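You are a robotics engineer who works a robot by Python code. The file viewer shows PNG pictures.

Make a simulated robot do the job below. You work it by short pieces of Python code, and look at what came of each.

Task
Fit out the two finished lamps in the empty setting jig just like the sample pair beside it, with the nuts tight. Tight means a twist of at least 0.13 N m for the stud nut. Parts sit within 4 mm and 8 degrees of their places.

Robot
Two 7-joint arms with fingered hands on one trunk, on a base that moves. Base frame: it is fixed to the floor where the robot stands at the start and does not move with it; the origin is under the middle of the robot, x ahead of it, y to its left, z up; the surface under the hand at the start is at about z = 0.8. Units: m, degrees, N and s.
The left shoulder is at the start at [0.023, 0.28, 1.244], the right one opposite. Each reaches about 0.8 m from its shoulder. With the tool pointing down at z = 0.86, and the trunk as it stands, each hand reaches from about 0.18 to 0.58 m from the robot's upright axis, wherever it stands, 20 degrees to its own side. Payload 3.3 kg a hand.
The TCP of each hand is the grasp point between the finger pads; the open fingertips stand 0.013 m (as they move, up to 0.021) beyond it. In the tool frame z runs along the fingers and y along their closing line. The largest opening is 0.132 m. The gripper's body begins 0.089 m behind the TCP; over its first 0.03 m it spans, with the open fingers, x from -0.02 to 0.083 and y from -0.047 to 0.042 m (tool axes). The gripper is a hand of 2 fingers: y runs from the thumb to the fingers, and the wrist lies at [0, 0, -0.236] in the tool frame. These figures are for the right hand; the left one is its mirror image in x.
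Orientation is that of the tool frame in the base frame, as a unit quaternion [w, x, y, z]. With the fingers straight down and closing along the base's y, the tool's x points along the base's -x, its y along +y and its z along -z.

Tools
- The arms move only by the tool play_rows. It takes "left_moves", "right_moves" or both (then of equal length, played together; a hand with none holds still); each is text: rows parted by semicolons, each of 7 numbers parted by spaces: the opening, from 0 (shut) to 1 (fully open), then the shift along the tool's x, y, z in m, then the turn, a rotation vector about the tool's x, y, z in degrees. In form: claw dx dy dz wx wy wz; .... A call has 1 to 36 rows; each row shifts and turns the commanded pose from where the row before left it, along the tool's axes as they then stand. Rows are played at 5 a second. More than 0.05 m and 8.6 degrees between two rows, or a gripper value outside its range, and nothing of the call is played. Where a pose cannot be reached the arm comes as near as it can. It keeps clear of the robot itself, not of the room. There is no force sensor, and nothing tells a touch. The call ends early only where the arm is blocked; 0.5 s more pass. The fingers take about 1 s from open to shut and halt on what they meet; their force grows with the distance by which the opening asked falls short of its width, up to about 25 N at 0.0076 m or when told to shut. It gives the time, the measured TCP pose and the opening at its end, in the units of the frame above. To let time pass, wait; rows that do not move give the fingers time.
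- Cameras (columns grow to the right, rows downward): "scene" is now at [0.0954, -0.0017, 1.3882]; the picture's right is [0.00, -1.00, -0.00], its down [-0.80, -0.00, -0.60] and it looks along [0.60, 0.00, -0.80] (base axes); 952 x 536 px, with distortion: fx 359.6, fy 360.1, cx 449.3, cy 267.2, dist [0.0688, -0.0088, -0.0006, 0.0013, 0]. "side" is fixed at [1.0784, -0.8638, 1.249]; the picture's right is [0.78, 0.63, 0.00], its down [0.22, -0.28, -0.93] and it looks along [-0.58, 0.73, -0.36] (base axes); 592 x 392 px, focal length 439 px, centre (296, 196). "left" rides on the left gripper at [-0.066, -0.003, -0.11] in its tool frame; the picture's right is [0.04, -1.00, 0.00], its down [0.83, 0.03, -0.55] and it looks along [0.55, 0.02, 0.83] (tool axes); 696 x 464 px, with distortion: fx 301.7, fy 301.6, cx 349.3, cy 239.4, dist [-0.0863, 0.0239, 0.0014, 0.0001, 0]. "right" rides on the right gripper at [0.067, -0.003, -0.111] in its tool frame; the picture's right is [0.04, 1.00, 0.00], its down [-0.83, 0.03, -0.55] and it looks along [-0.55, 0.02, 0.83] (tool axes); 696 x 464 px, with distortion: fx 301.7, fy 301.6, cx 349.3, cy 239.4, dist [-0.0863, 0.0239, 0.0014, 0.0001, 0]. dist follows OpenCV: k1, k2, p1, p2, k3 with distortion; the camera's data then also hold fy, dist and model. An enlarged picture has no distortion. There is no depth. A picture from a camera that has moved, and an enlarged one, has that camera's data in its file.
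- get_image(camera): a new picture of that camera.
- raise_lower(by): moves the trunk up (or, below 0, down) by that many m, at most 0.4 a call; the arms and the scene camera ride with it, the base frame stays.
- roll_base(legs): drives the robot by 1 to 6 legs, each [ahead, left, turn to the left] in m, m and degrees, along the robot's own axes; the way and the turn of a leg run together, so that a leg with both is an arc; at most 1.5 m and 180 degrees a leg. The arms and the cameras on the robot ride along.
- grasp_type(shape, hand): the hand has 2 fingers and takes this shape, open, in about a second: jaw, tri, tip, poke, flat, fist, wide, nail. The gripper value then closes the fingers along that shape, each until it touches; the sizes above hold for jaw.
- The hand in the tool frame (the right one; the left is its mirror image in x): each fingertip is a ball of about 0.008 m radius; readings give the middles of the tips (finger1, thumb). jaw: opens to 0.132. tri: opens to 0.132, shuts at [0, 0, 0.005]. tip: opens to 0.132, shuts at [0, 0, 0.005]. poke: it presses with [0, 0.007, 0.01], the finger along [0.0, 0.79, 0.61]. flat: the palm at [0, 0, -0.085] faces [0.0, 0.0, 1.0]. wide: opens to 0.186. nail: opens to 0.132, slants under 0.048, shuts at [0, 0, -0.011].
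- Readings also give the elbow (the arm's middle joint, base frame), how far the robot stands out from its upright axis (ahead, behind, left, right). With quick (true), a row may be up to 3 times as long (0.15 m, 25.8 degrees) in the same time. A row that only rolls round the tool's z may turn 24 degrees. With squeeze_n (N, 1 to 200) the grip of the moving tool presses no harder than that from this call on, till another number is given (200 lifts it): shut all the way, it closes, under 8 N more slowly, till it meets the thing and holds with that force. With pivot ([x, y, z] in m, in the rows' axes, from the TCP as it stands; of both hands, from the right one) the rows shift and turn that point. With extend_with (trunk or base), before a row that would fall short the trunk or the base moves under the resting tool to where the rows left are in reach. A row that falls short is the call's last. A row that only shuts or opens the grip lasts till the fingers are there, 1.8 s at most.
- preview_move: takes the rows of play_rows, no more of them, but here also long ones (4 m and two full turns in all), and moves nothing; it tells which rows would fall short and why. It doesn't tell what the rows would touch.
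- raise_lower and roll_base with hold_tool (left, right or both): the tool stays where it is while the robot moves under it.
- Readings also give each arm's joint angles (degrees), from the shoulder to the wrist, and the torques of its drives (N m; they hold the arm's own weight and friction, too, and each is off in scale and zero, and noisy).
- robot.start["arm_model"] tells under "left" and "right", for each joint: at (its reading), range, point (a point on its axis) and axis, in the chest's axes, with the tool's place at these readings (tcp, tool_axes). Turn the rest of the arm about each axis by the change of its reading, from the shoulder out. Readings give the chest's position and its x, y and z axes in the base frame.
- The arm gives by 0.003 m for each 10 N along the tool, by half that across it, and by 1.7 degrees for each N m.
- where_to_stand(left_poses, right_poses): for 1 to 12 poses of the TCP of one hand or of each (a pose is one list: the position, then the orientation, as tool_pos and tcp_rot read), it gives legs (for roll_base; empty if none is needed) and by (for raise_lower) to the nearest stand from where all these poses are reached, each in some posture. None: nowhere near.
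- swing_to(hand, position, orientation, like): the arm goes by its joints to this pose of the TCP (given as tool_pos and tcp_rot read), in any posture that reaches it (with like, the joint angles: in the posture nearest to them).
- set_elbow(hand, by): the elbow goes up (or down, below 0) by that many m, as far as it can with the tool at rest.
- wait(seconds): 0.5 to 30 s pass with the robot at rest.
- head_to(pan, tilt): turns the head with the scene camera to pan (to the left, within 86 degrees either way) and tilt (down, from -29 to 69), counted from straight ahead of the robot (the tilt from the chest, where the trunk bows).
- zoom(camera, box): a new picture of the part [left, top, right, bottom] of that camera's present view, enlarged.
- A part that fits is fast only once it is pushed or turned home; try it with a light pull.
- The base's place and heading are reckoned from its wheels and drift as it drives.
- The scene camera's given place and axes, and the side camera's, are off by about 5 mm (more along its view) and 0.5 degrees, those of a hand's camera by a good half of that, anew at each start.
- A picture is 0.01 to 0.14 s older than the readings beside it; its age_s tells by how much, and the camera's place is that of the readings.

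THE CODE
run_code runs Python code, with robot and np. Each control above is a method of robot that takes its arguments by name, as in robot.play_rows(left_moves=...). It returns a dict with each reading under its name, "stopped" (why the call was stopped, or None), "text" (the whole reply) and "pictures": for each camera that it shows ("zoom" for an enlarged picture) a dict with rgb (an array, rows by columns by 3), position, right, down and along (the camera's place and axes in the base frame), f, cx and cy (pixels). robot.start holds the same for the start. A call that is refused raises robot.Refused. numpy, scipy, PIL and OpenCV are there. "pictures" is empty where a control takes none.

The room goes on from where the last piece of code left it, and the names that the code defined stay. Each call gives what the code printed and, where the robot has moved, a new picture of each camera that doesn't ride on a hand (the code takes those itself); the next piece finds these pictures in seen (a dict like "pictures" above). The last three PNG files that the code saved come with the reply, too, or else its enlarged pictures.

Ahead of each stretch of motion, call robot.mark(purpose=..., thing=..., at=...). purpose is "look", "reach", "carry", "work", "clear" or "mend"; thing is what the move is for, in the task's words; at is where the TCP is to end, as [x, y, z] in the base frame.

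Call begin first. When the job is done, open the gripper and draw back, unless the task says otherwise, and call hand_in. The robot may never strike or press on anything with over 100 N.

Request:
begin()

```text
The code runs in /workdir/runs/start0.
time_s: 0.0
left_tool_pos: [0.3472, 0.0051, 1.1142]
left_tcp_rot: [0.0, 0.0, 1.0, 0.0]
left_width: 0.132
left_shape: jaw
left_fingertips: [[-0.0001, 0.0735, 0.0049], [-0.0003, -0.0749, 0.0041]]
left_joint angles: [127.5, -10.8, -98.6, 76.2, -83.7, 38.5, -93.6]
left_joint torques: [8.59, 2.62, 5.67, -3.97, -0.12, 0.01, 0.04]
left_elbow: [0.2507, 0.1974, 1.4094]
right_tool_pos: [0.3012, -0.2781, 1.1825]
right_tcp_rot: [-0.002, 0.0, 1.0, 0.001]
right_width: 0.1316
right_shape: jaw
right_fingertips: [[0.0003, 0.0731, 0.0051], [0.0004, -0.0741, 0.0052]]
right_joint angles: [153.8, 36.4, -116.2, 116.2, -83.7, 49.6, 70.7]
right_joint torques: [8.01, -2.94, 3.48, -3.63, -0.03, 0.02, 0.05]
right_elbow: [0.1477, -0.4343, 1.4616]
trunk travel left (down, up): [-0.525, 0.236]
robot x, y, heading: [-0.0002, 0.0035, 0.2]
stands out: [0.438, 0.28, 0.339, 0.505]
chest position: [0.0077, -0.0018, 1.2432]
chest axes: [[0.9998, 0.0, -0.0178], [0.0, 1.0, 0.0015], [0.0178, -0.0015, 0.9998]]
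head pan, tilt: [0.2, 52.9]
at 0 s; pictures: scene, side
```

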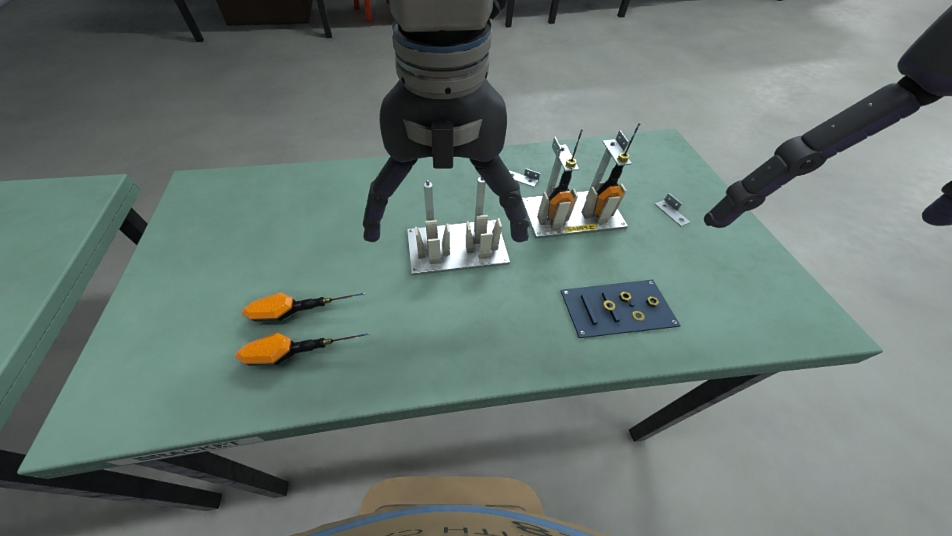

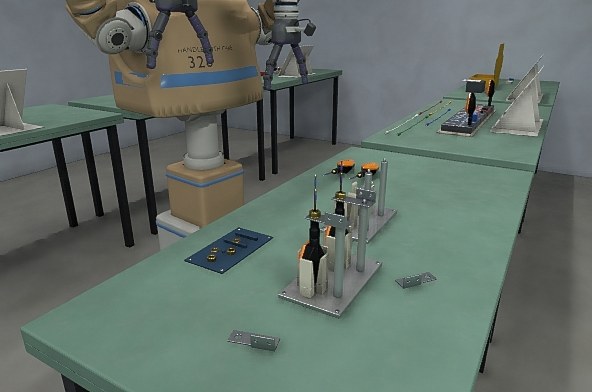

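```python
from PIL import Image
import cv2, json
print(robot.start.keys())
print(robot.start['arm_model'])
def sv(p,name):
    Image.fromarray(p['rgb']).save(name)
Z={}
def zm(cam,box,name):
    r=robot.zoom(camera=cam,box=box)
    p=r['pictures']['zoom']; Z[name]=p; sv(p,name+'.png')
    print(name,{k:(np.round(v,4) if k!='rgb' else v.shape) for k,v in p.items() if k not in('model',)})
    return p
zm('scene',[500,110,700,250],'a')
zm('side',[270,150,420,330],'b')
zm('scene',[550,265,690,345],'c')
```

```text
dict_keys(['stopped', 'text', 'time_s', 'left_tool_pos', 'left_tcp_rot', 'left_width', 'left_shape', 'left_fingertips', 'left_joint angles', 'left_joint torques', 'left_elbow', 'right_tool_pos', 'right_tcp_rot', 'right_width', 'right_shape', 'right_fingertips', 'right_joint angles', 'right_joint torques', 'right_elbow', 'trunk travel left (down, up)', 'robot x, y, heading', 'stands out', 'chest position', 'chest axes', 'head pan, tilt', 'pictures', 'arm_model'])
{'left': {'at': [127.47, -10.8, -98.61, 76.24, -83.72, 38.49, -93.56], 'range': [[-66.0, 170.0], [-23.0, 147.0], [-147.0, 147.0], [2.0, 144.0], [-84.0, 84.0], [-115.0, 115.0], [-172.0, 172.0]], 'point': [[0.016, 0.216, 0.0006], [0.016, 0.2821, 0.0005], [0.084, 0.2658, 0.0529], [0.2409, 0.2003, 0.1688], [0.2887, 0.006, 0.1709], [0.3338, 0.0086, 0.1163], [0.3349, 0.0085, 0.0614]], 'axis': [[0.0, -1.0, 0.0015], [-0.6109, 0.0012, 0.7917], [-0.7777, 0.1865, -0.6004], [0.6263, 0.1459, -0.7658], [-0.7685, -0.0499, -0.6379], [-0.062, 0.9981, -0.0034], [-0.0201, 0.0021, 0.9998]], 'slides': [False, False, False, False, False, False, False], 'tcp': [0.3385, 0.0081, -0.12], 'tool_axes': [[-0.9998, 0.0001, -0.0201], [0.0001, 1.0, -0.0021], [0.0201, -0.0021, -0.9998]]}, 'right': {'at': [153.75, 36.45, -116.23, 116.22, -83.65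, 49.62, 70.7], 'range': [[-66.0, 170.0], [-23.0, 147.0], [-147.0, 147.0], [2.0, 144.0], [-84.0, 84.0], [-115.0, 115.0], [-172.0, 172.0]], 'point': [[0.016, -0.2123, 0.0012], [0.016, -0.2784, 0.0013], [0.0469, -0.3302, 0.0645], [0.1368, -0.4306, 0.22], [0.2349, -0.2565, 0.229], [0.2867, -0.2745, 0.1842], [0.2878, -0.2746, 0.1292]], 'axis': [[0.0, -1.0, 0.0015], [0.8983, -0.0007, -0.4394], [0.3534, -0.593, 0.7235], [-0.6904, 0.3565, 0.6295], [0.5959, -0.2131, 0.7743], [0.3313, 0.9435, 0.0047], [0.02, -0.0021, -0.9998]], 'slides': [False, False, False, False, False, False, False], 'tcp': [0.2914, -0.275, -0.0521], 'tool_axes': [[-0.9998, 0.0008, -0.02], [0.0008, 1.0, -0.0021], [0.02, -0.0021, -0.9998]]}}
a {'position': array([ 0.0954, -0.0017,  1.3882]), 'right': array([ 0.0042, -1.    , -0.0015]), 'down': array([-0.7998, -0.0025, -0.6002]), 'along': array([ 0.6002,  0.0037, -0.7998]), 'f': np.float64(1397.3), 'cx': np.float64(-92.7), 'cy': np.float64(600.9), 'age_s': np.float64(0.025), 'rgb': (537, 952, 3)}
b {'position': array([ 1.0784, -0.8638,  1.249 ]), 'right': array([0.7796, 0.6262, 0.    ]), 'down': array([ 0.2245, -0.2795, -0.9335]), 'along': array([-0.5846,  0.7278, -0.3585]), 'f': np.float64(955.2), 'cx': np.float64(189.3), 'cy': np.float64(100.2), 'age_s': np.float64(0.053), 'rgb': (392, 592, 3)}
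c {'position': array([ 0.0954, -0.0017,  1.3882]), 'right': array([ 0.0042, -1.    , -0.0015]), 'down': array([-0.7998, -0.0025, -0.6002]), 'along': array([ 0.6002,  0.0037, -0.7998]), 'f': np.float64(2437.1), 'cx': np.float64(-654.0), 'cy': np.float64(14.6), 'age_s': np.float64(0.025), 'rgb': (537, 952, 3)}
at 0 s; pictures: a.png, b.png, c.png
```

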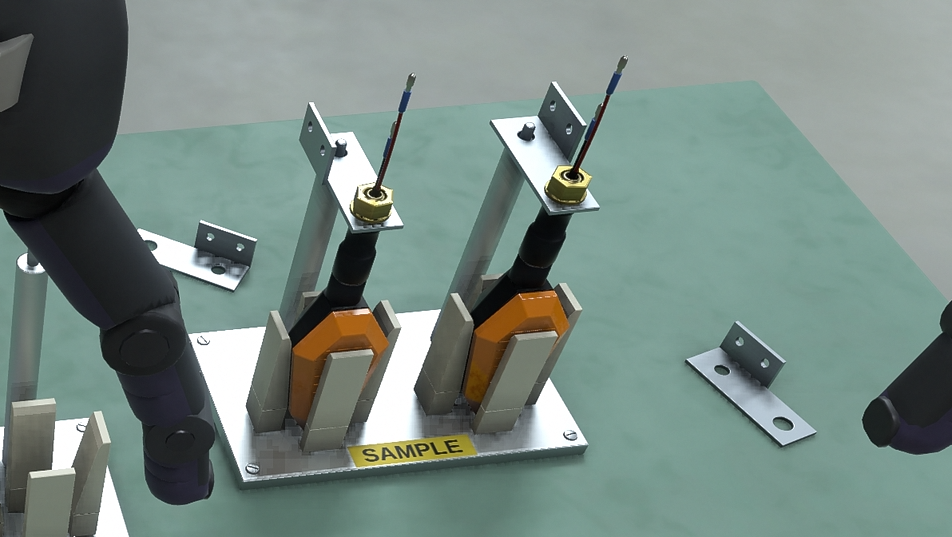

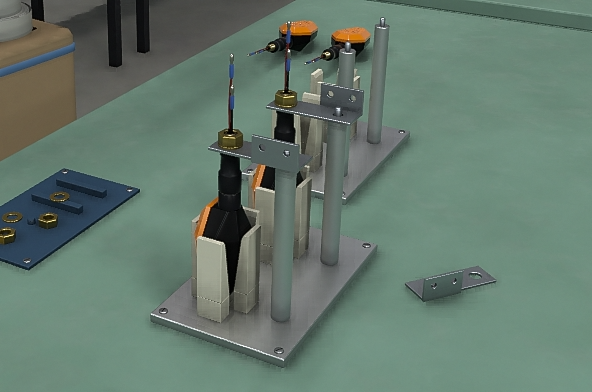

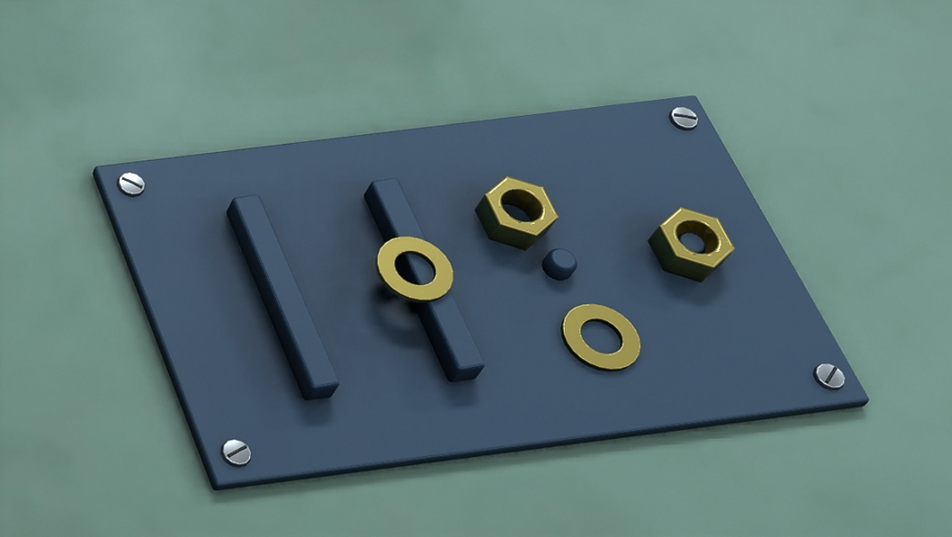

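```python
zm('scene',[225,280,385,375],'a')
zm('scene',[380,165,560,285],'b')
zm('scene',[540,115,660,185],'c')
```

```text
a {'position': array([ 0.0954, -0.0017,  1.3882]), 'right': array([ 0.0042, -1.    , -0.0015]), 'down': array([-0.7998, -0.0025, -0.6002]), 'along': array([ 0.6002,  0.0037, -0.7998]), 'f': np.float64(2045.9), 'cx': np.float64(1282.1), 'cy': np.float64(-71.7), 'age_s': np.float64(0.025), 'rgb': (537, 952, 3)}
b {'position': array([ 0.0954, -0.0017,  1.3882]), 'right': array([ 0.0042, -1.    , -0.0015]), 'down': array([-0.7998, -0.0025, -0.6002]), 'along': array([ 0.6002,  0.0037, -0.7998]), 'f': np.float64(1619.4), 'cx': np.float64(384.3), 'cy': np.float64(456.5), 'age_s': np.float64(0.025), 'rgb': (537, 952, 3)}
c {'position': array([ 0.0954, -0.0017,  1.3882]), 'right': array([ 0.0042, -1.    , -0.0015]), 'down': array([-0.7998, -0.0025, -0.6002]), 'along': array([ 0.6002,  0.0037, -0.7998]), 'f': np.float64(2774.4), 'cx': np.float64(-659.2), 'cy': np.float64(1153.0), 'age_s': np.float64(0.025), 'rgb': (537, 952, 3)}
at 0 s; pictures: a.png, b.png, c.png
```

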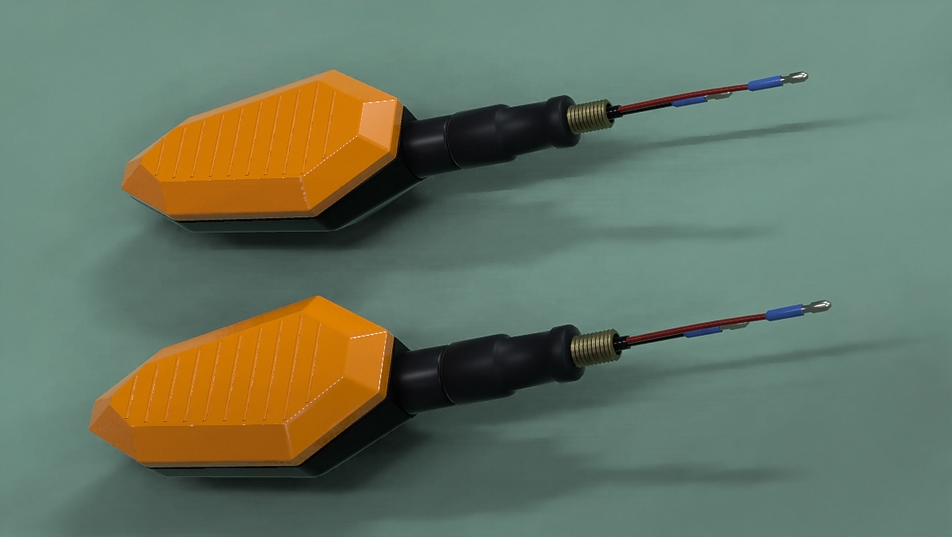

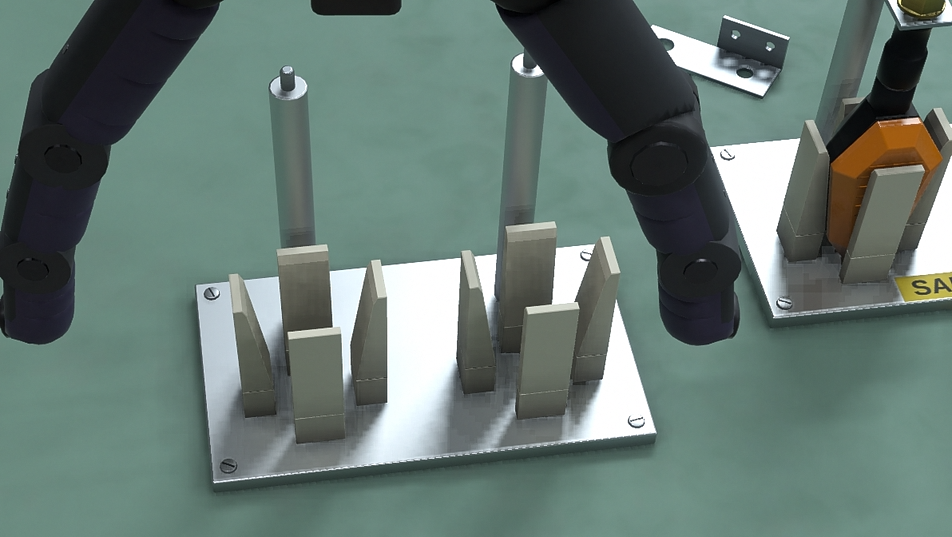

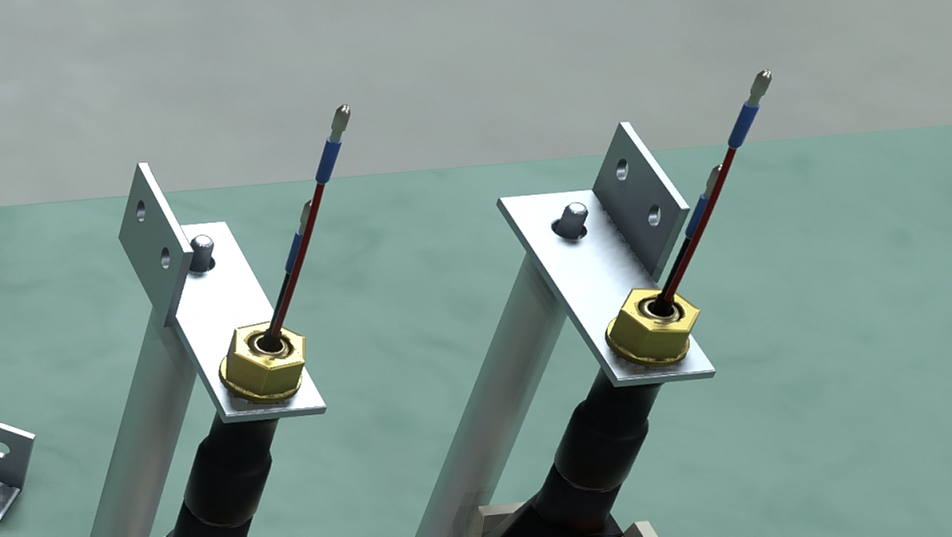

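```python
zm('side',[295,168,395,234],'d')
zm('side',[180,215,280,281],'e')
zm('side',[305,145,405,211],'f')
```

```text
d {'position': array([ 1.0784, -0.8638,  1.249 ]), 'right': array([0.7796, 0.6262, 0.    ]), 'down': array([ 0.2245, -0.2795, -0.9335]), 'along': array([-0.5846,  0.7278, -0.3585]), 'f': np.float64(2596.5), 'cx': np.float64(5.9), 'cy': np.float64(166.4), 'age_s': np.float64(0.053), 'rgb': (392, 592, 3)}
e {'position': array([ 1.0784, -0.8638,  1.249 ]), 'right': array([0.7796, 0.6262, 0.    ]), 'down': array([ 0.2245, -0.2795, -0.9335]), 'along': array([-0.5846,  0.7278, -0.3585]), 'f': np.float64(2596.5), 'cx': np.float64(686.7), 'cy': np.float64(-111.8), 'age_s': np.float64(0.053), 'rgb': (392, 592, 3)}
f {'position': array([ 1.0784, -0.8638,  1.249 ]), 'right': array([0.7796, 0.6262, 0.    ]), 'down': array([ 0.2245, -0.2795, -0.9335]), 'along': array([-0.5846,  0.7278, -0.3585]), 'f': np.float64(2596.5), 'cx': np.float64(-53.3), 'cy': np.float64(302.6), 'age_s': np.float64(0.053), 'rgb': (392, 592, 3)}
at 0 s; pictures: d.png, e.png, f.png
```

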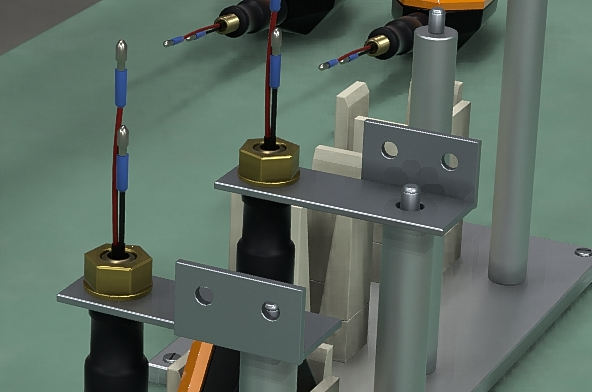

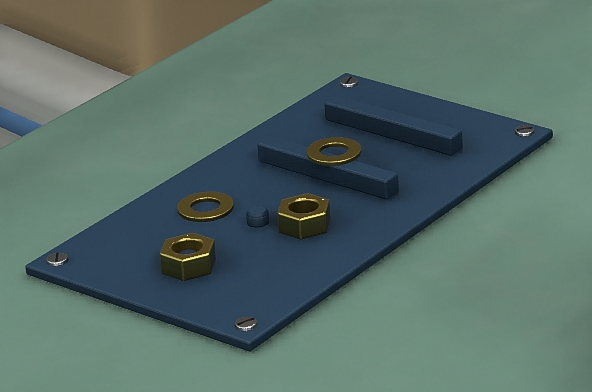

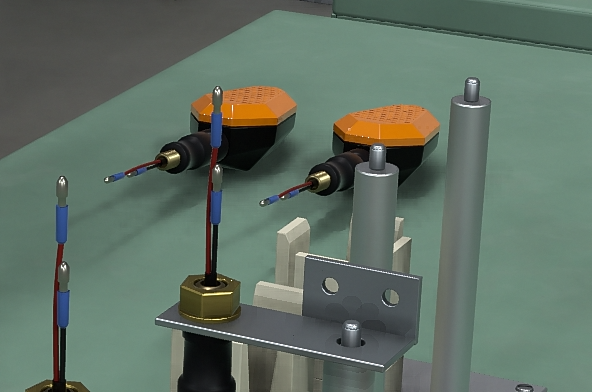

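```python
def gi(cam,name):
    r=robot.get_image(camera=cam)
    p=r['pictures'][cam]; Z[name]=p; sv(p,name+'.png')
    print(name,{k:(np.round(v,4) if k not in('rgb','model') else (v.shape if k=='rgb' else v)) for k,v in p.items()})
    return p
gi('left','L0'); gi('right','R0'); gi('scene','S0')
```

```text
L0 {'position': array([0.4129, 0.0018, 1.2252]), 'right': array([-4.060e-02, -9.992e-01,  6.000e-04]), 'down': array([-0.8329,  0.0342,  0.5523]), 'along': array([-0.5519,  0.0218, -0.8336]), 'f': np.float64(301.7), 'cx': np.float64(349.3), 'cy': np.float64(239.4), 'fy': np.float64(301.6), 'dist': array([-0.0863,  0.0239,  0.0014,  0.0001,  0.    ]), 'model': 'radial', 'age_s': np.float64(0.052), 'rgb': (464, 696, 3)}
R0 {'position': array([ 0.2354, -0.2819,  1.2938]), 'right': array([-0.0408,  0.9992,  0.0019]), 'down': array([0.8333, 0.033 , 0.5518]), 'along': array([ 0.5513,  0.024 , -0.834 ]), 'f': np.float64(301.7), 'cx': np.float64(349.3), 'cy': np.float64(239.4), 'fy': np.float64(301.6), 'dist': array([-0.0863,  0.0239,  0.0014,  0.0001,  0.    ]), 'model': 'radial', 'age_s': np.float64(0.025), 'rgb': (464, 696, 3)}
S0 {'position': array([ 0.0954, -0.0017,  1.3882]), 'right': array([ 0.0042, -1.    , -0.0015]), 'down': array([-0.7998, -0.0025, -0.6002]), 'along': array([ 0.6002,  0.0037, -0.7998]), 'f': np.float64(359.6), 'cx': np.float64(449.3), 'cy': np.float64(267.2), 'fy': np.float64(360.1), 'dist': array([ 0.0688, -0.0088, -0.0006,  0.0013,  0.    ]), 'model': 'radial', 'age_s': np.float64(0.025), 'rgb': (536, 952, 3)}
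at 0 s; pictures: L0.png, R0.png, S0.png
```

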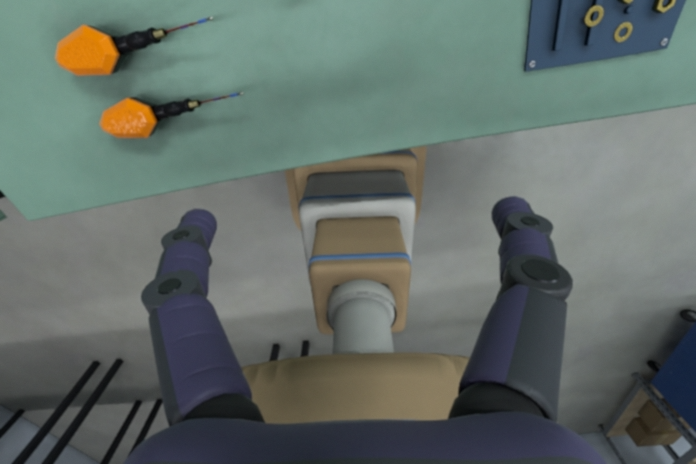

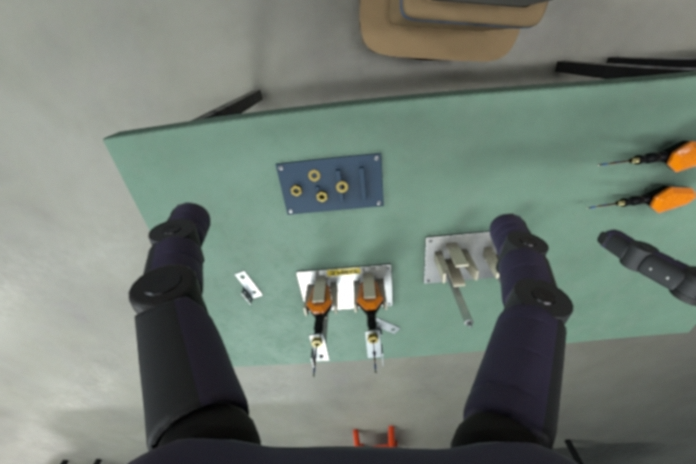

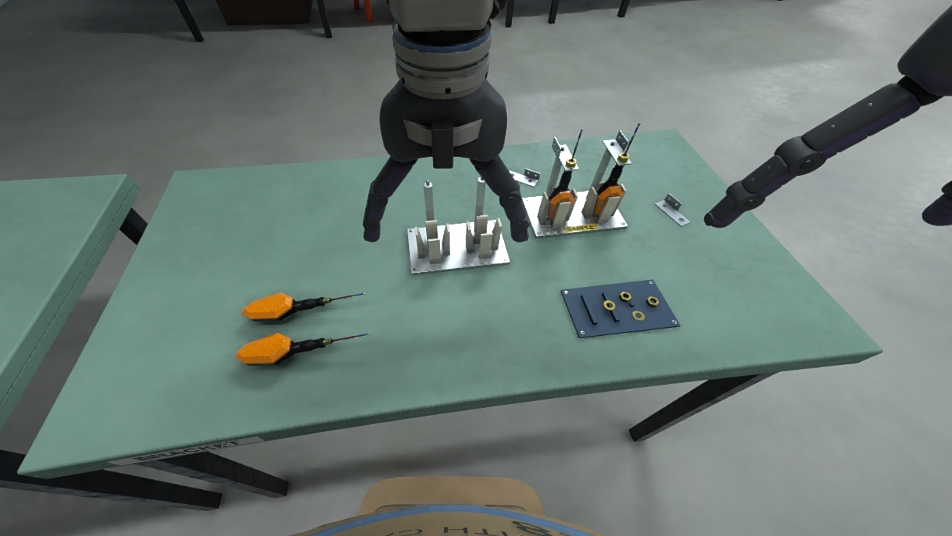

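```python
def ray(p,u,v):
    f=p['f']; fy=p.get('fy',f)
    x=(u-p['cx'])/f; y=(v-p['cy'])/fy
    if 'dist' in p and p['dist'] is not None and np.any(np.array(p['dist'])!=0):
        K=np.array([[f,0,p['cx']],[0,fy,p['cy']],[0,0,1.]])
        q=cv2.undistortPointsIter(np.array([[[u,v]]],float),K,np.array(p['dist'],float),None,None,(3,100,1e-10))[0,0]
        x,y=q
    d=np.array(p['along'])+x*np.array(p['right'])+y*np.array(p['down'])
    return np.array(p['position'],float),d/np.linalg.norm(d)
def onz(p,u,v,z):
    o,d=ray(p,u,v); return o+d*(z-o[2])/d[2]
def proj(p,X):
    X=np.array(X,float); d=X-np.array(p['position'])
    c=np.array([d@p['right'],d@p['down'],d@p['along']]); x=c[0]/c[2]; y=c[1]/c[2]
    if 'dist' in p and p['dist'] is not None:
        k1,k2,p1,p2,k3=p['dist']; r2=x*x+y*y; s=1+k1*r2+k2*r2*r2+k3*r2**3
        x,y=x*s+2*p1*x*y+p2*(r2+2*x*x), y*s+p1*(r2+2*y*y)+2*p2*x*y
    return np.array([p['cx']+p['f']*x,p['cy']+p.get('fy',p['f'])*y])
def tri(*obs):
    A=np.zeros((3,3)); b=np.zeros(3); rs=[]
    for p,u,v in obs:
        o,d=ray(p,u,v); M=np.eye(3)-np.outer(d,d); A+=M; b+=M@o; rs.append((o,d,M))
    X=np.linalg.solve(A,b)
    return X,[float(np.linalg.norm(M@(X-o))) for o,d,M in rs]
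np.set_printoptions(precision=4,suppress=True,linewidth=160)
for k in 'abcdef': Z['0'+k]=Z[k]
def zq(cam,box,name):
    r=robot.zoom(camera=cam,box=box)
    p=r['pictures']['zoom']; Z[name]=p; sv(p,name+'.png'); return p
zq('right',[260,135,400,228],'r_tray')
zq('right',[280,255,430,385],'r_samp')
zq('right',[405,215,545,335],'r_jig')
```

```text
at 0 s; pictures: r_tray.png, r_samp.png, r_jig.png
```

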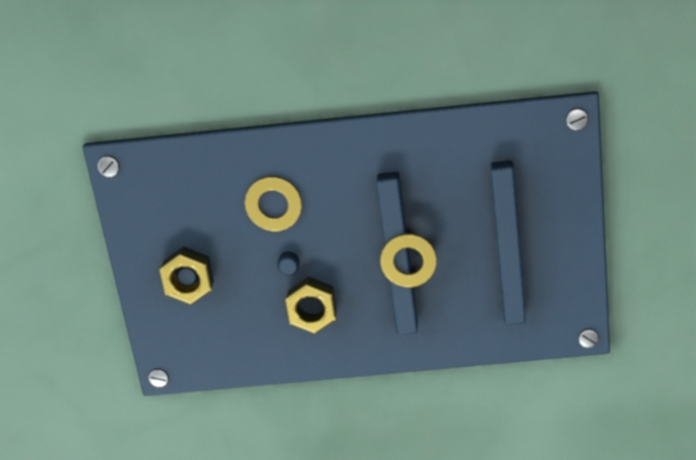

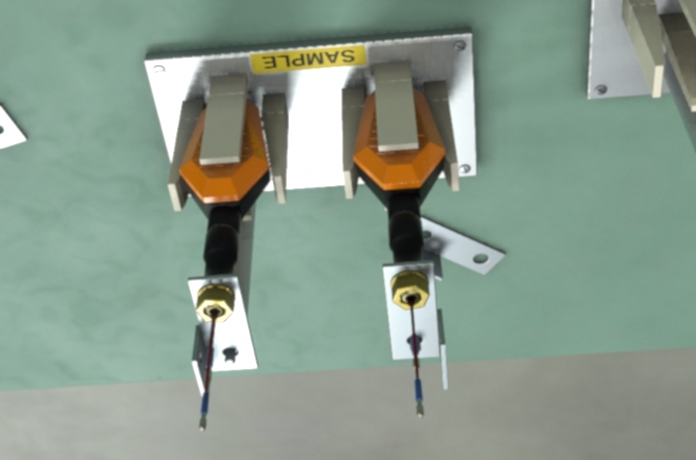

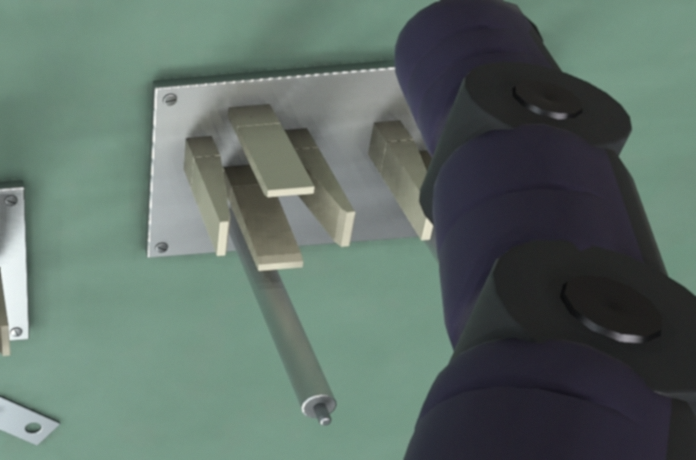

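```python
def zz(cam,box):
    return robot.zoom(camera=cam,box=box)['pictures']['zoom']
s_samp=zz('scene',[500,110,700,250]); d_samp=zz('side',[270,150,420,330]); s_tray=zz('scene',[550,265,690,345])
s_lamp=Z['0a']; s_jig=Z['0b']; s_top=Z['0c']; d_top=Z['0d']; d_tray=Z['0e']; d_lamp=Z['0f']
r_tray=Z['r_tray']; r_samp=Z['r_samp']; r_jig=Z['r_jig']
def T(name,*o):
    X,r=tri(*o); print(name,X,np.round(np.array(r)*1000,1)); return X
T('tray far left',(s_tray,131,184),(d_tray,525,130),(r_tray,588,339))
T('tray near left',(s_tray,236,452),(d_tray,349,81),(r_tray,577,119))
T('tray far right',(s_tray,684,118),(d_tray,246,323),(r_tray,158,378))
T('tray near right',(s_tray,830,376),(d_tray,57,258),(r_tray,108,166))
T('washer rail',(s_tray,415,268),(d_tray,334,149),(r_tray,408,260))
T('washer flat',(s_tray,601,336),(d_tray,205,205),(r_tray,273,203))
T('nut1',(s_tray,521,205),(d_tray,304,205),(r_tray,310,309))
T('nut2',(s_tray,697,237),(d_tray,188,245),(r_tray,185,279))
T('peg',(s_tray,561,260),(d_tray,257,210),(r_tray,288,265))
T('sample pin L',(s_top,202,240),(d_top,411,188),(r_samp,415,343))
T('sample nut L',(s_top,270,343),(d_top,269,147),(r_samp,410,298))
T('sample nut R',(s_top,662,307),(d_top,118,255),(r_samp,215,311))
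T('sample tip L',(s_top,344,106),(d_lamp,218,87),(r_samp,420,415))
T('sample tip R',(s_top,766,71),(d_top,122,41),(r_samp,203,430))
T('jig pin R',(s_jig,530,52),(d_lamp,377,147),(r_jig,326,421))
T('jig pin L',(s_jig,287,69),(d_lamp,472,80))
T('lamp far tip',(s_lamp,808,76),(d_lamp,260,204))
T('lamp near tip',(s_lamp,831,305),(d_lamp,105,181))
T('lamp far stud end',(s_lamp,610,113),(d_lamp,315,183))
T('lamp near stud end',(s_lamp,618,345),(d_lamp,164,161))
```

```text
tray far left [ 0.4744 -0.2174  0.8109] [5.2 5.2 0.8]
tray near left [ 0.3916 -0.2289  0.8114] [5.7 5.2 1.6]
tray far right [ 0.4966 -0.3781  0.8111] [6.2 4.9 1.3]
tray near right [ 0.4138 -0.3894  0.8116] [6.7 4.9 1.9]
washer rail [ 0.4417 -0.2849  0.8199] [5.6 5.2 0.8]
washer flat [ 0.4253 -0.3328  0.8119] [6.  4.9 1.3]
nut1 [ 0.4626 -0.3197  0.8185] [5.7 5.1 0.8]
nut2 [ 0.4523 -0.364   0.8186] [6.3 5.2 1.2]
peg [ 0.4472 -0.3276  0.8149] [5.7 4.9 1.1]
sample pin L [ 0.7114 -0.2165  0.9574] [3.4 4.7 4.9]
sample nut L [ 0.6648 -0.2236  0.9625] [3.2 4.  2.7]
sample nut R [ 0.6782 -0.3215  0.9627] [4.8 4.  3.1]
sample tip L [ 0.6651 -0.2235  1.0258] [3.2 4.  3.6]
sample tip R [ 0.6786 -0.3214  1.0261] [4.7 3.8 3.4]
jig pin R [ 0.6291 -0.0572  0.9574] [2.5 4.4 1.9]
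jig pin L [0.6162 0.0419 0.9595] [2.8 2.8]
lamp far tip [0.4504 0.1539 0.8418] [4.2 4.2]
lamp near tip [0.3708 0.136  0.8417] [4.6 4.6]
lamp far stud end [0.4422 0.2179 0.8336] [4.9 4.9]
lamp near stud end [0.3622 0.1997 0.8338] [5.3 5.3]
at 0 s; pictures: 017_zoom.png, 018_zoom.png, 019_zoom.png
```

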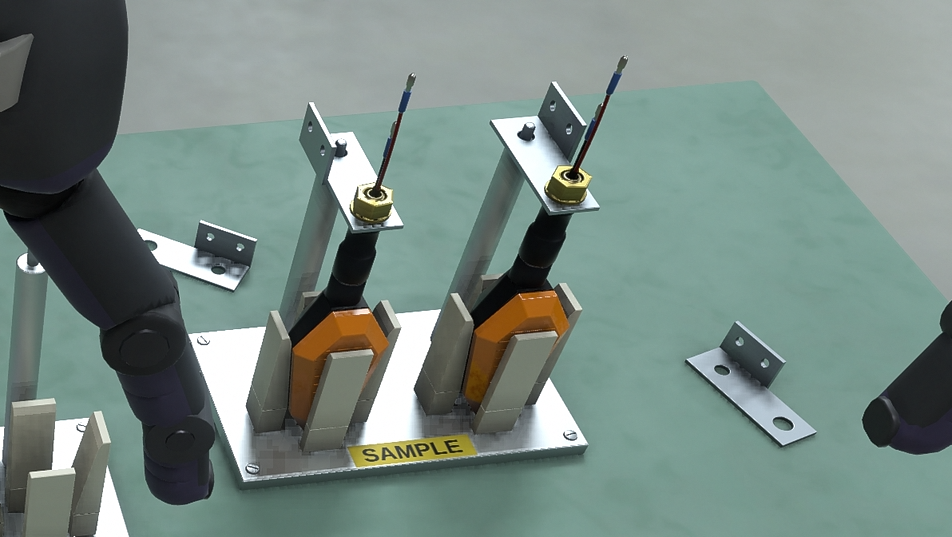

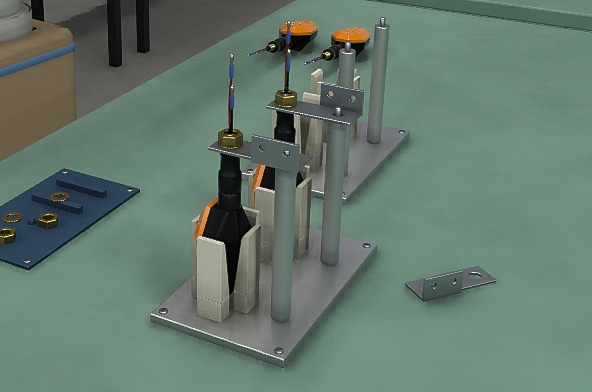

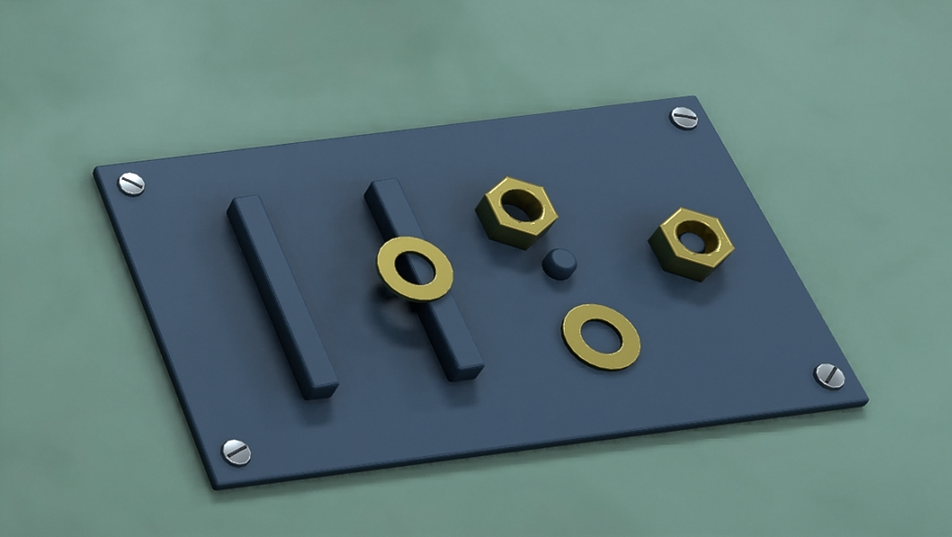

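```python
l_lamp=zq('left',[45,5,255,145],'l_lamp')
l_tray=zq('left',[520,0,696,117],'l_tray')
r_lamp=zq('right',[580,130,696,225],'r_lamp')
```

```text
at 0 s; pictures: l_lamp.png, l_tray.png, r_lamp.png
```

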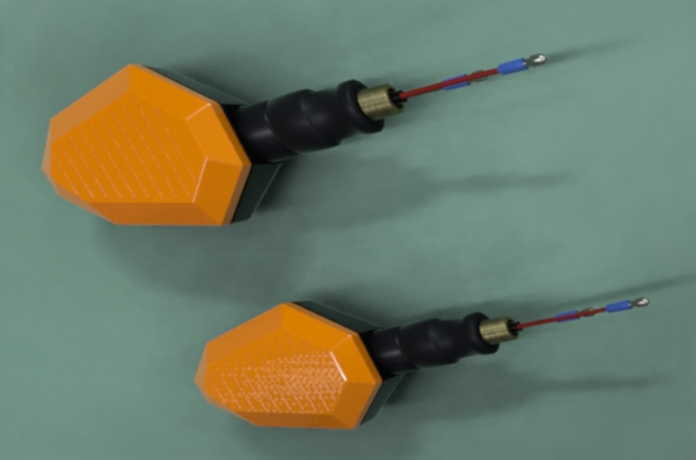

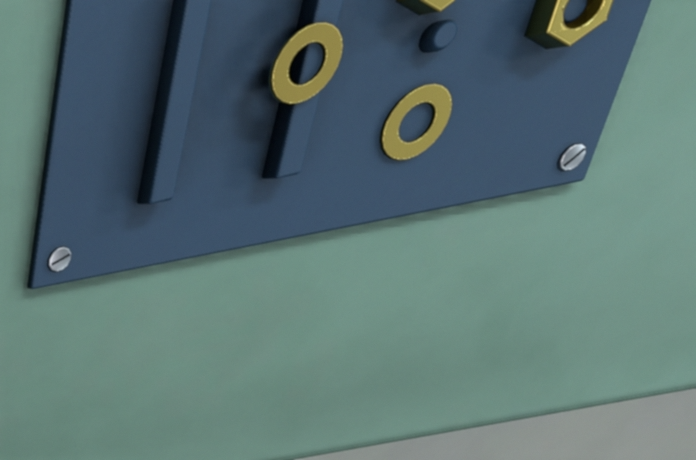

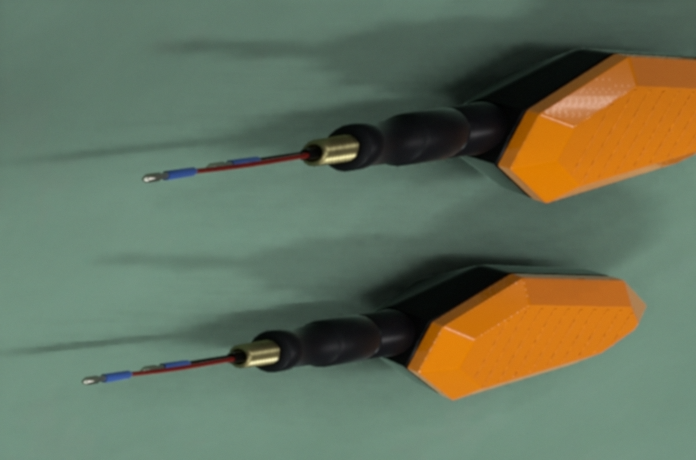

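```python
s_b1=zq('scene',[495,160,555,194],'s_b1')
s_b2=zq('scene',[635,185,715,230],'s_b2')
d_b2=zq('side',[205,308,305,374],'d_b2')
```

```text
at 0 s; pictures: s_b1.png, s_b2.png, d_b2.png
```

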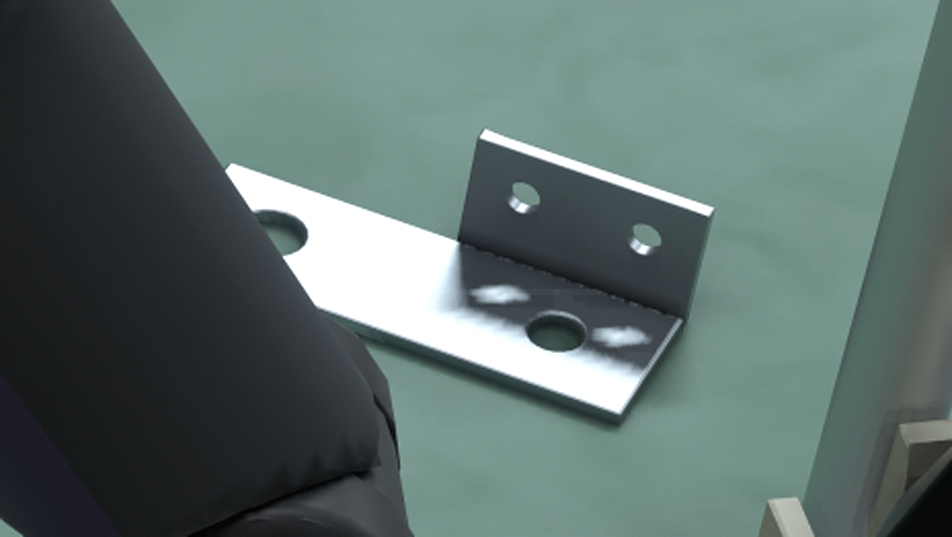

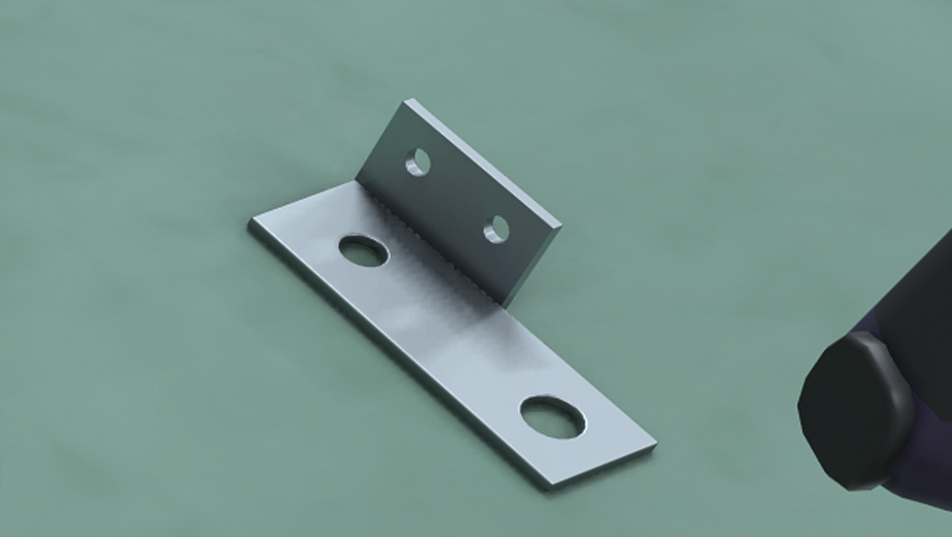

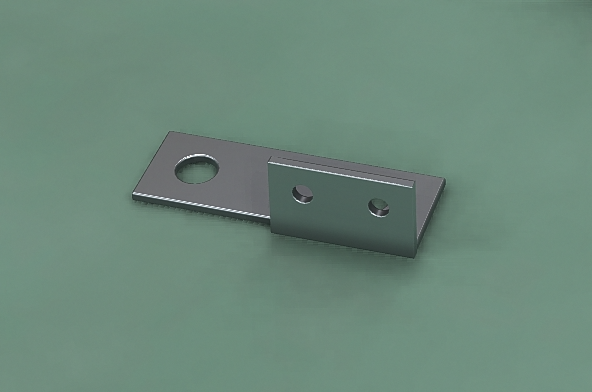

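```python
d_b1=zq('side',[365,248,465,314],'d_b1')
d_nest=zq('side',[270,230,390,320],'d_nest')
d_hands=zq('side',[135,0,325,126],'d_hands')
```

```text
at 0 s; pictures: d_b1.png, d_nest.png, d_hands.png
```

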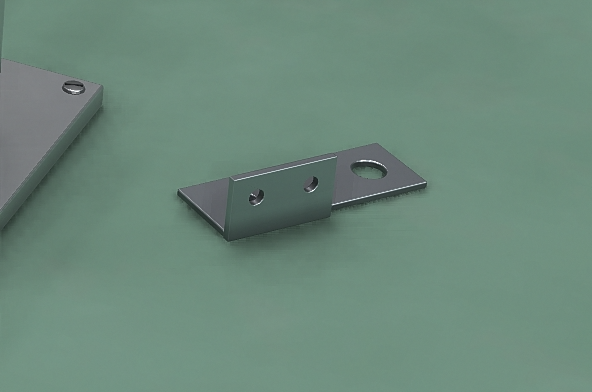

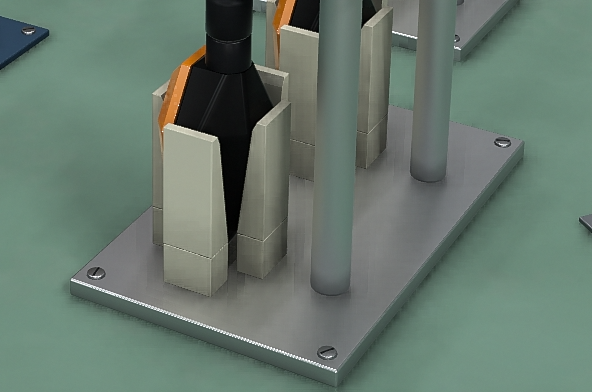

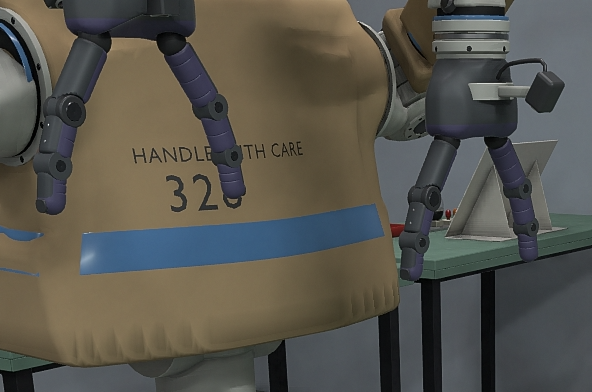

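```python
from scipy.optimize import least_squares
from scipy.spatial.transform import Rotation as Rot
CAMS=['scene','side','left','right']
COR={c:np.zeros(6) for c in CAMS}
def tag(p,cam): p['cam']=cam; return p
for p in [s_samp,s_tray,s_lamp,s_jig,s_top,s_b1,s_b2,Z['S0']]: tag(p,'scene')
for p in [d_samp,d_top,d_tray,d_lamp,d_b1,d_b2,d_nest,d_hands]: tag(p,'side')
for p in [r_tray,r_samp,r_jig,r_lamp,Z['R0']]: tag(p,'right')
for p in [l_lamp,l_tray,Z['L0']]: tag(p,'left')
def cor(p,c=None):
    c=COR[p['cam']] if c is None else c
    R=np.array([p['right'],p['down'],p['along']],float).T
    U,_,Vt=np.linalg.svd(R); R=U@Vt
    R2=R@Rot.from_rotvec(c[3:]).as_matrix()
    q={k:v for k,v in p.items()}
    q['position']=np.array(p['position'])+R@c[:3]; q['right'],q['down'],q['along']=R2.T
    return q
OBS={}
def ob(name,*o): OBS.setdefault(name,[]).extend(o)
ob('tFL',(s_tray,131,184),(d_tray,525,130),(r_tray,588,339))
ob('tNL',(s_tray,236,452),(d_tray,349,81),(r_tray,577,119),(l_tray,60,259))
ob('tFR',(s_tray,684,118),(d_tray,246,323),(r_tray,158,378))
ob('tNR',(s_tray,830,376),(d_tray,57,258),(r_tray,108,166),(l_tray,572,157))
ob('wRail',(s_tray,415,268),(d_tray,334,149),(r_tray,408,260),(l_tray,308,62))
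ob('wFlat',(s_tray,601,336),(d_tray,205,205),(r_tray,273,203),(l_tray,417,121))
ob('nut1',(s_tray,521,205),(d_tray,304,205),(r_tray,310,309))
ob('nut2',(s_tray,697,237),(d_tray,188,245),(r_tray,185,279))
ob('sNutL',(s_top,270,343),(d_top,269,147),(r_samp,410,298))
ob('sNutR',(s_top,662,307),(d_top,118,255),(r_samp,215,311))
ob('sTipL',(s_top,344,106),(d_lamp,218,87),(r_samp,420,415))
ob('sTipR',(s_top,766,71),(d_top,122,41),(r_samp,203,430))
ob('sPinL',(s_top,202,240),(d_top,411,188))
ob('pinR',(d_lamp,377,147),(r_jig,326,421))
ob('pinL',(s_jig,287,69),(d_lamp,472,80))
ob('lFtip',(s_lamp,808,76),(d_lamp,260,204),(l_lamp,547,58),(r_lamp,82,381))
ob('lNtip',(s_lamp,831,305),(d_lamp,105,181),(l_lamp,649,301),(r_lamp,143,179))
ob('lFstud',(s_lamp,609,113),(d_lamp,315,183),(l_lamp,396,98),(r_lamp,239,357))
ob('lNstud',(s_lamp,617,345),(d_lamp,164,161),(l_lamp,512,327),(r_lamp,313,153))
ob('sNL',(s_samp,253,468),(r_samp,459,45))
ob('sNR',(s_samp,571,435),(r_samp,159,68),(d_nest,96,272))
ob('sFL',(s_samp,204,340),(r_samp,465,169),(d_nest,502,141),(d_b1,73,87))
ob('jNR',(s_jig,637,421),(r_jig,170,99))
ob('jFR',(s_jig,586,255),(r_jig,162,247),(d_nest,456,37))
ob('b1big',(s_b1,275,232),(d_b1,369,169),(r_samp,481,258))
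ob('b1ft1',(s_b1,483,133),(d_b1,335,154))
ob('b1ft2',(s_b1,713,211),(d_b1,231,178))
ob('b1c',(s_b1,620,414),(d_b1,178,189))
ob('b2big',(s_b2,553,416),(d_b2,197,168))
ob('b2ft1',(s_b2,558,227),(d_b2,269,159))
ob('b2ft2',(s_b2,409,100),(d_b2,415,183))
ob('b2c1',(s_b2,551,485),(d_b2,169,131))
ob('b2c2',(s_b2,657,443),(d_b2,132,193))
ob('b2c3',(s_b2,251,219),(d_b2,445,178))
SAMEZ=[['tFL','tNL','tFR','tNR'],['sNL','sNR','sFL','jNR','jFR'],['sNutL','sNutR'],['nut1','nut2'],['pinL','pinR','sPinL'],['b1big','b2big','b1c','b2c1','b2c2','b2c3'],['lFstud','lNstud']]
KNOWN={}
def BA(verbose=True):
    names=list(OBS); 
    X0=[]
    for n in names:
        X0.append(KNOWN[n][0] if n in KNOWN else tri(*[(cor(p),u,v) for p,u,v in OBS[n]])[0])
    x0=np.concatenate([np.concatenate([COR[c] for c in CAMS]),np.ravel(X0)])
    pics={id(p):p for n in names for p,u,v in OBS[n]}
    def res(x,detail=False):
        C={c:x[6*i:6*i+6] for i,c in enumerate(CAMS)}; X=dict(zip(names,x[24:].reshape(-1,3)))
        cp={k:cor({kk:vv for kk,vv in p.items() if kk!='rgb'},C[p['cam']]) for k,p in pics.items()}
        r=[];det={}
        for n in names:
            for p,u,v in OBS[n]:
                q=cp[id(p)]; d=np.linalg.norm(X[n]-q['position'])
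                e=(proj(q,X[n])-[u,v]); sig=np.hypot(1.0,0.0003*q['f']/d)
                r+=list(e/sig); det.setdefault(n,[]).append(round(float(np.linalg.norm(e)*d/q['f']*1000),1))
            if n in KNOWN: r+=list((X[n]-KNOWN[n][0])/KNOWN[n][1])
        for g in SAMEZ:
            z=np.array([X[n][2] for n in g]); r+=list((z-z.mean())/0.0003)
        for c in CAMS:
            s=1 if c in('scene','side') else 0.55
            r+=list(C[c]/(s*np.array([.003,.003,.005,.005,.005,.005])))
        return (X,C,det) if detail else np.array(r)
    s=least_squares(res,x0,loss='soft_l1',f_scale=2,x_scale=0.001)
    X,C,det=res(s.x,True); COR.update({c:C[c].copy() for c in CAMS})
    if verbose:
        for c in CAMS: print(c,C[c][:3]*1000,np.degrees(C[c][3:]))
        for n in names: print(n,X[n],det[n])
    return X
LM=BA()
```

```text
scene [ 2.2365 -1.8176 13.1935] [-0.0841 -0.2414  0.0106]
side [-0.8845  1.3951  0.1038] [-0.3614 -0.1599  0.1541]
left [-0.7531  0.2675 -5.6441] [ 0.05    0.0309 -0.1147]
right [ 0.2473 -1.6589 -0.8616] [-0.0115 -0.0869  0.0524]
tFL [ 0.476  -0.2178  0.8048] [0.3, 0.0, 0.3]
tNL [ 0.3933 -0.2294  0.8049] [0.1, 0.1, 0.1, 0.2]
tFR [ 0.4988 -0.3789  0.8048] [0.2, 0.1, 0.2]
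tNR [ 0.416  -0.3904  0.8049] [0.2, 0.1, 0.3, 0.3]
wRail [ 0.4437 -0.2856  0.8135] [0.2, 0.1, 0.2, 0.3]
wFlat [ 0.4276 -0.3337  0.8054] [0.2, 0.2, 0.2, 0.1]
nut1 [ 0.4646 -0.3203  0.8121] [0.2, 0.1, 0.3]
nut2 [ 0.4545 -0.3649  0.8121] [0.1, 0.2, 0.2]
sNutL [ 0.6655 -0.2231  0.9573] [0.2, 0.2, 0.1]
sNutR [ 0.6794 -0.3213  0.9574] [0.2, 0.1, 0.5]
sTipL [ 0.6655 -0.2229  1.0208] [0.2, 0.1, 0.6]
sTipR [ 0.6794 -0.3209  1.0209] [0.2, 0.1, 0.4]
sPinL [ 0.7127 -0.2162  0.9531] [0.2, 0.2]
pinR [ 0.6295 -0.0575  0.953 ] [0.5, 0.5]
pinL [0.6161 0.0403 0.9531] [0.4, 0.3]
lFtip [0.4526 0.1503 0.8355] [0.1, 0.5, 0.2, 0.1]
lNtip [0.3735 0.1323 0.8356] [0.1, 0.4, 0.2, 0.3]
lFstud [0.444  0.2138 0.8272] [0.1, 0.6, 0.4, 0.2]
lNstud [0.3648 0.1955 0.8272] [0.4, 0.7, 0.2, 0.1]
sNL [ 0.6229 -0.1872  0.8082] [0.2, 0.3]
sNR [ 0.6479 -0.3674  0.8082] [0.4, 0.5, 0.3]
sFL [ 0.725  -0.1725  0.8082] [0.1, 0.5, 0.3, 0.2]
jNR [ 0.5517 -0.1109  0.8082] [0.2, 0.2]
jFR [ 0.6547 -0.0952  0.8081] [0.5, 0.7, 0.9]
b1big [ 0.8196 -0.1502  0.8018] [0.2, 0.2, 0.7]
b1ft1 [ 0.819  -0.1795  0.8212] [0.1, 0.2]
b1ft2 [ 0.8002 -0.212   0.8213] [0.0, 0.1]
b1c [ 0.7772 -0.1985  0.8017] [0.0, 0.0]
b2big [ 0.6636 -0.4942  0.802 ] [0.1, 0.2]
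b2ft1 [ 0.6929 -0.4964  0.8212] [0.0, 0.0]
b2ft2 [ 0.7272 -0.4809  0.8214] [0.3, 0.4]
b2c1 [ 0.6468 -0.4879  0.8017] [0.1, 0.2]
b2c2 [ 0.6572 -0.5109  0.8017] [0.1, 0.1]
b2c3 [ 0.7158 -0.4565  0.8017] [0.1, 0.1]
at 0 s; pictures: none, as the robot has not moved
```

```python
def TC(name,*o):
    X,r=tri(*[(cor(p),u,v) for p,u,v in o]); print(name,X,np.round(np.array(r)*1000,1)); return X
TC('far junction',(s_lamp,420,149),(l_lamp,250,134),(r_lamp,398,333))
TC('far shoulder',(s_lamp,572,121),(l_lamp,362,106),(r_lamp,277,351))
TC('far lens v1',(s_lamp,333,70),(l_lamp,135,65),(r_lamp,455,400))
TC('far lens v2',(s_lamp,315,215),(l_lamp,226,225),(r_lamp,513,274))
TC('far lens v3',(s_lamp,400,100),(l_lamp,218,103),(r_lamp,409,367))
TC('far lens v4',(s_lamp,398,155),(l_lamp,249,166),(r_lamp,431,322))
TC('far lens tip',(s_lamp,122,187),(l_lamp,43,165),(r_lamp,646,304))
TC('far lens top1',(s_lamp,302,178),(l_lamp,195,203),(r_lamp,516,304))
TC('far lens top2',(s_lamp,361,139),(l_lamp,207,157),(r_lamp,468,338))
TC('near lens v1',(s_lamp,318,296),(l_lamp,290,303),(r_lamp,546,202))
TC('near lens v2',(s_lamp,298,464),(l_lamp,356,429),(r_lamp,622,55))
TC('near lens tip',(s_lamp,89,428),(l_lamp,195,380))
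zq('scene',[285,287,370,320],'a'); zq('side',[322,155,388,185],'b'); zq('scene',[535,150,635,230],'c')
```

```text
far junction [0.4345 0.2749 0.8222] [1.9 1.9 0.6]
far shoulder [0.4412 0.2259 0.8278] [1.3 1.2 0.7]
far lens v1 [0.4566 0.3027 0.8323] [0.3 0.8 0.5]
far lens v2 [0.4063 0.2959 0.8286] [0.4 0.6 0.4]
far lens v3 [0.4448 0.2784 0.8312] [1.1 0.3 0.9]
far lens v4 [0.4253 0.2746 0.8317] [0.5 1.  0.7]
far lens tip [0.4251 0.3706 0.8135] [2.3 3.9 4.6]
far lens top1 [0.4152 0.2997 0.8343] [0.7 1.5 1.5]
far lens top2 [0.4283 0.285  0.8375] [0.7 0.9 0.2]
near lens v1 [0.3777 0.2843 0.8313] [0.9 1.6 0.7]
near lens v2 [0.3268 0.2769 0.8303] [0.4 0.3 0.2]
near lens tip [0.3463 0.3535 0.81  ] [1.5 1.5]
at 0 s; pictures: a.png, b.png, c.png
```

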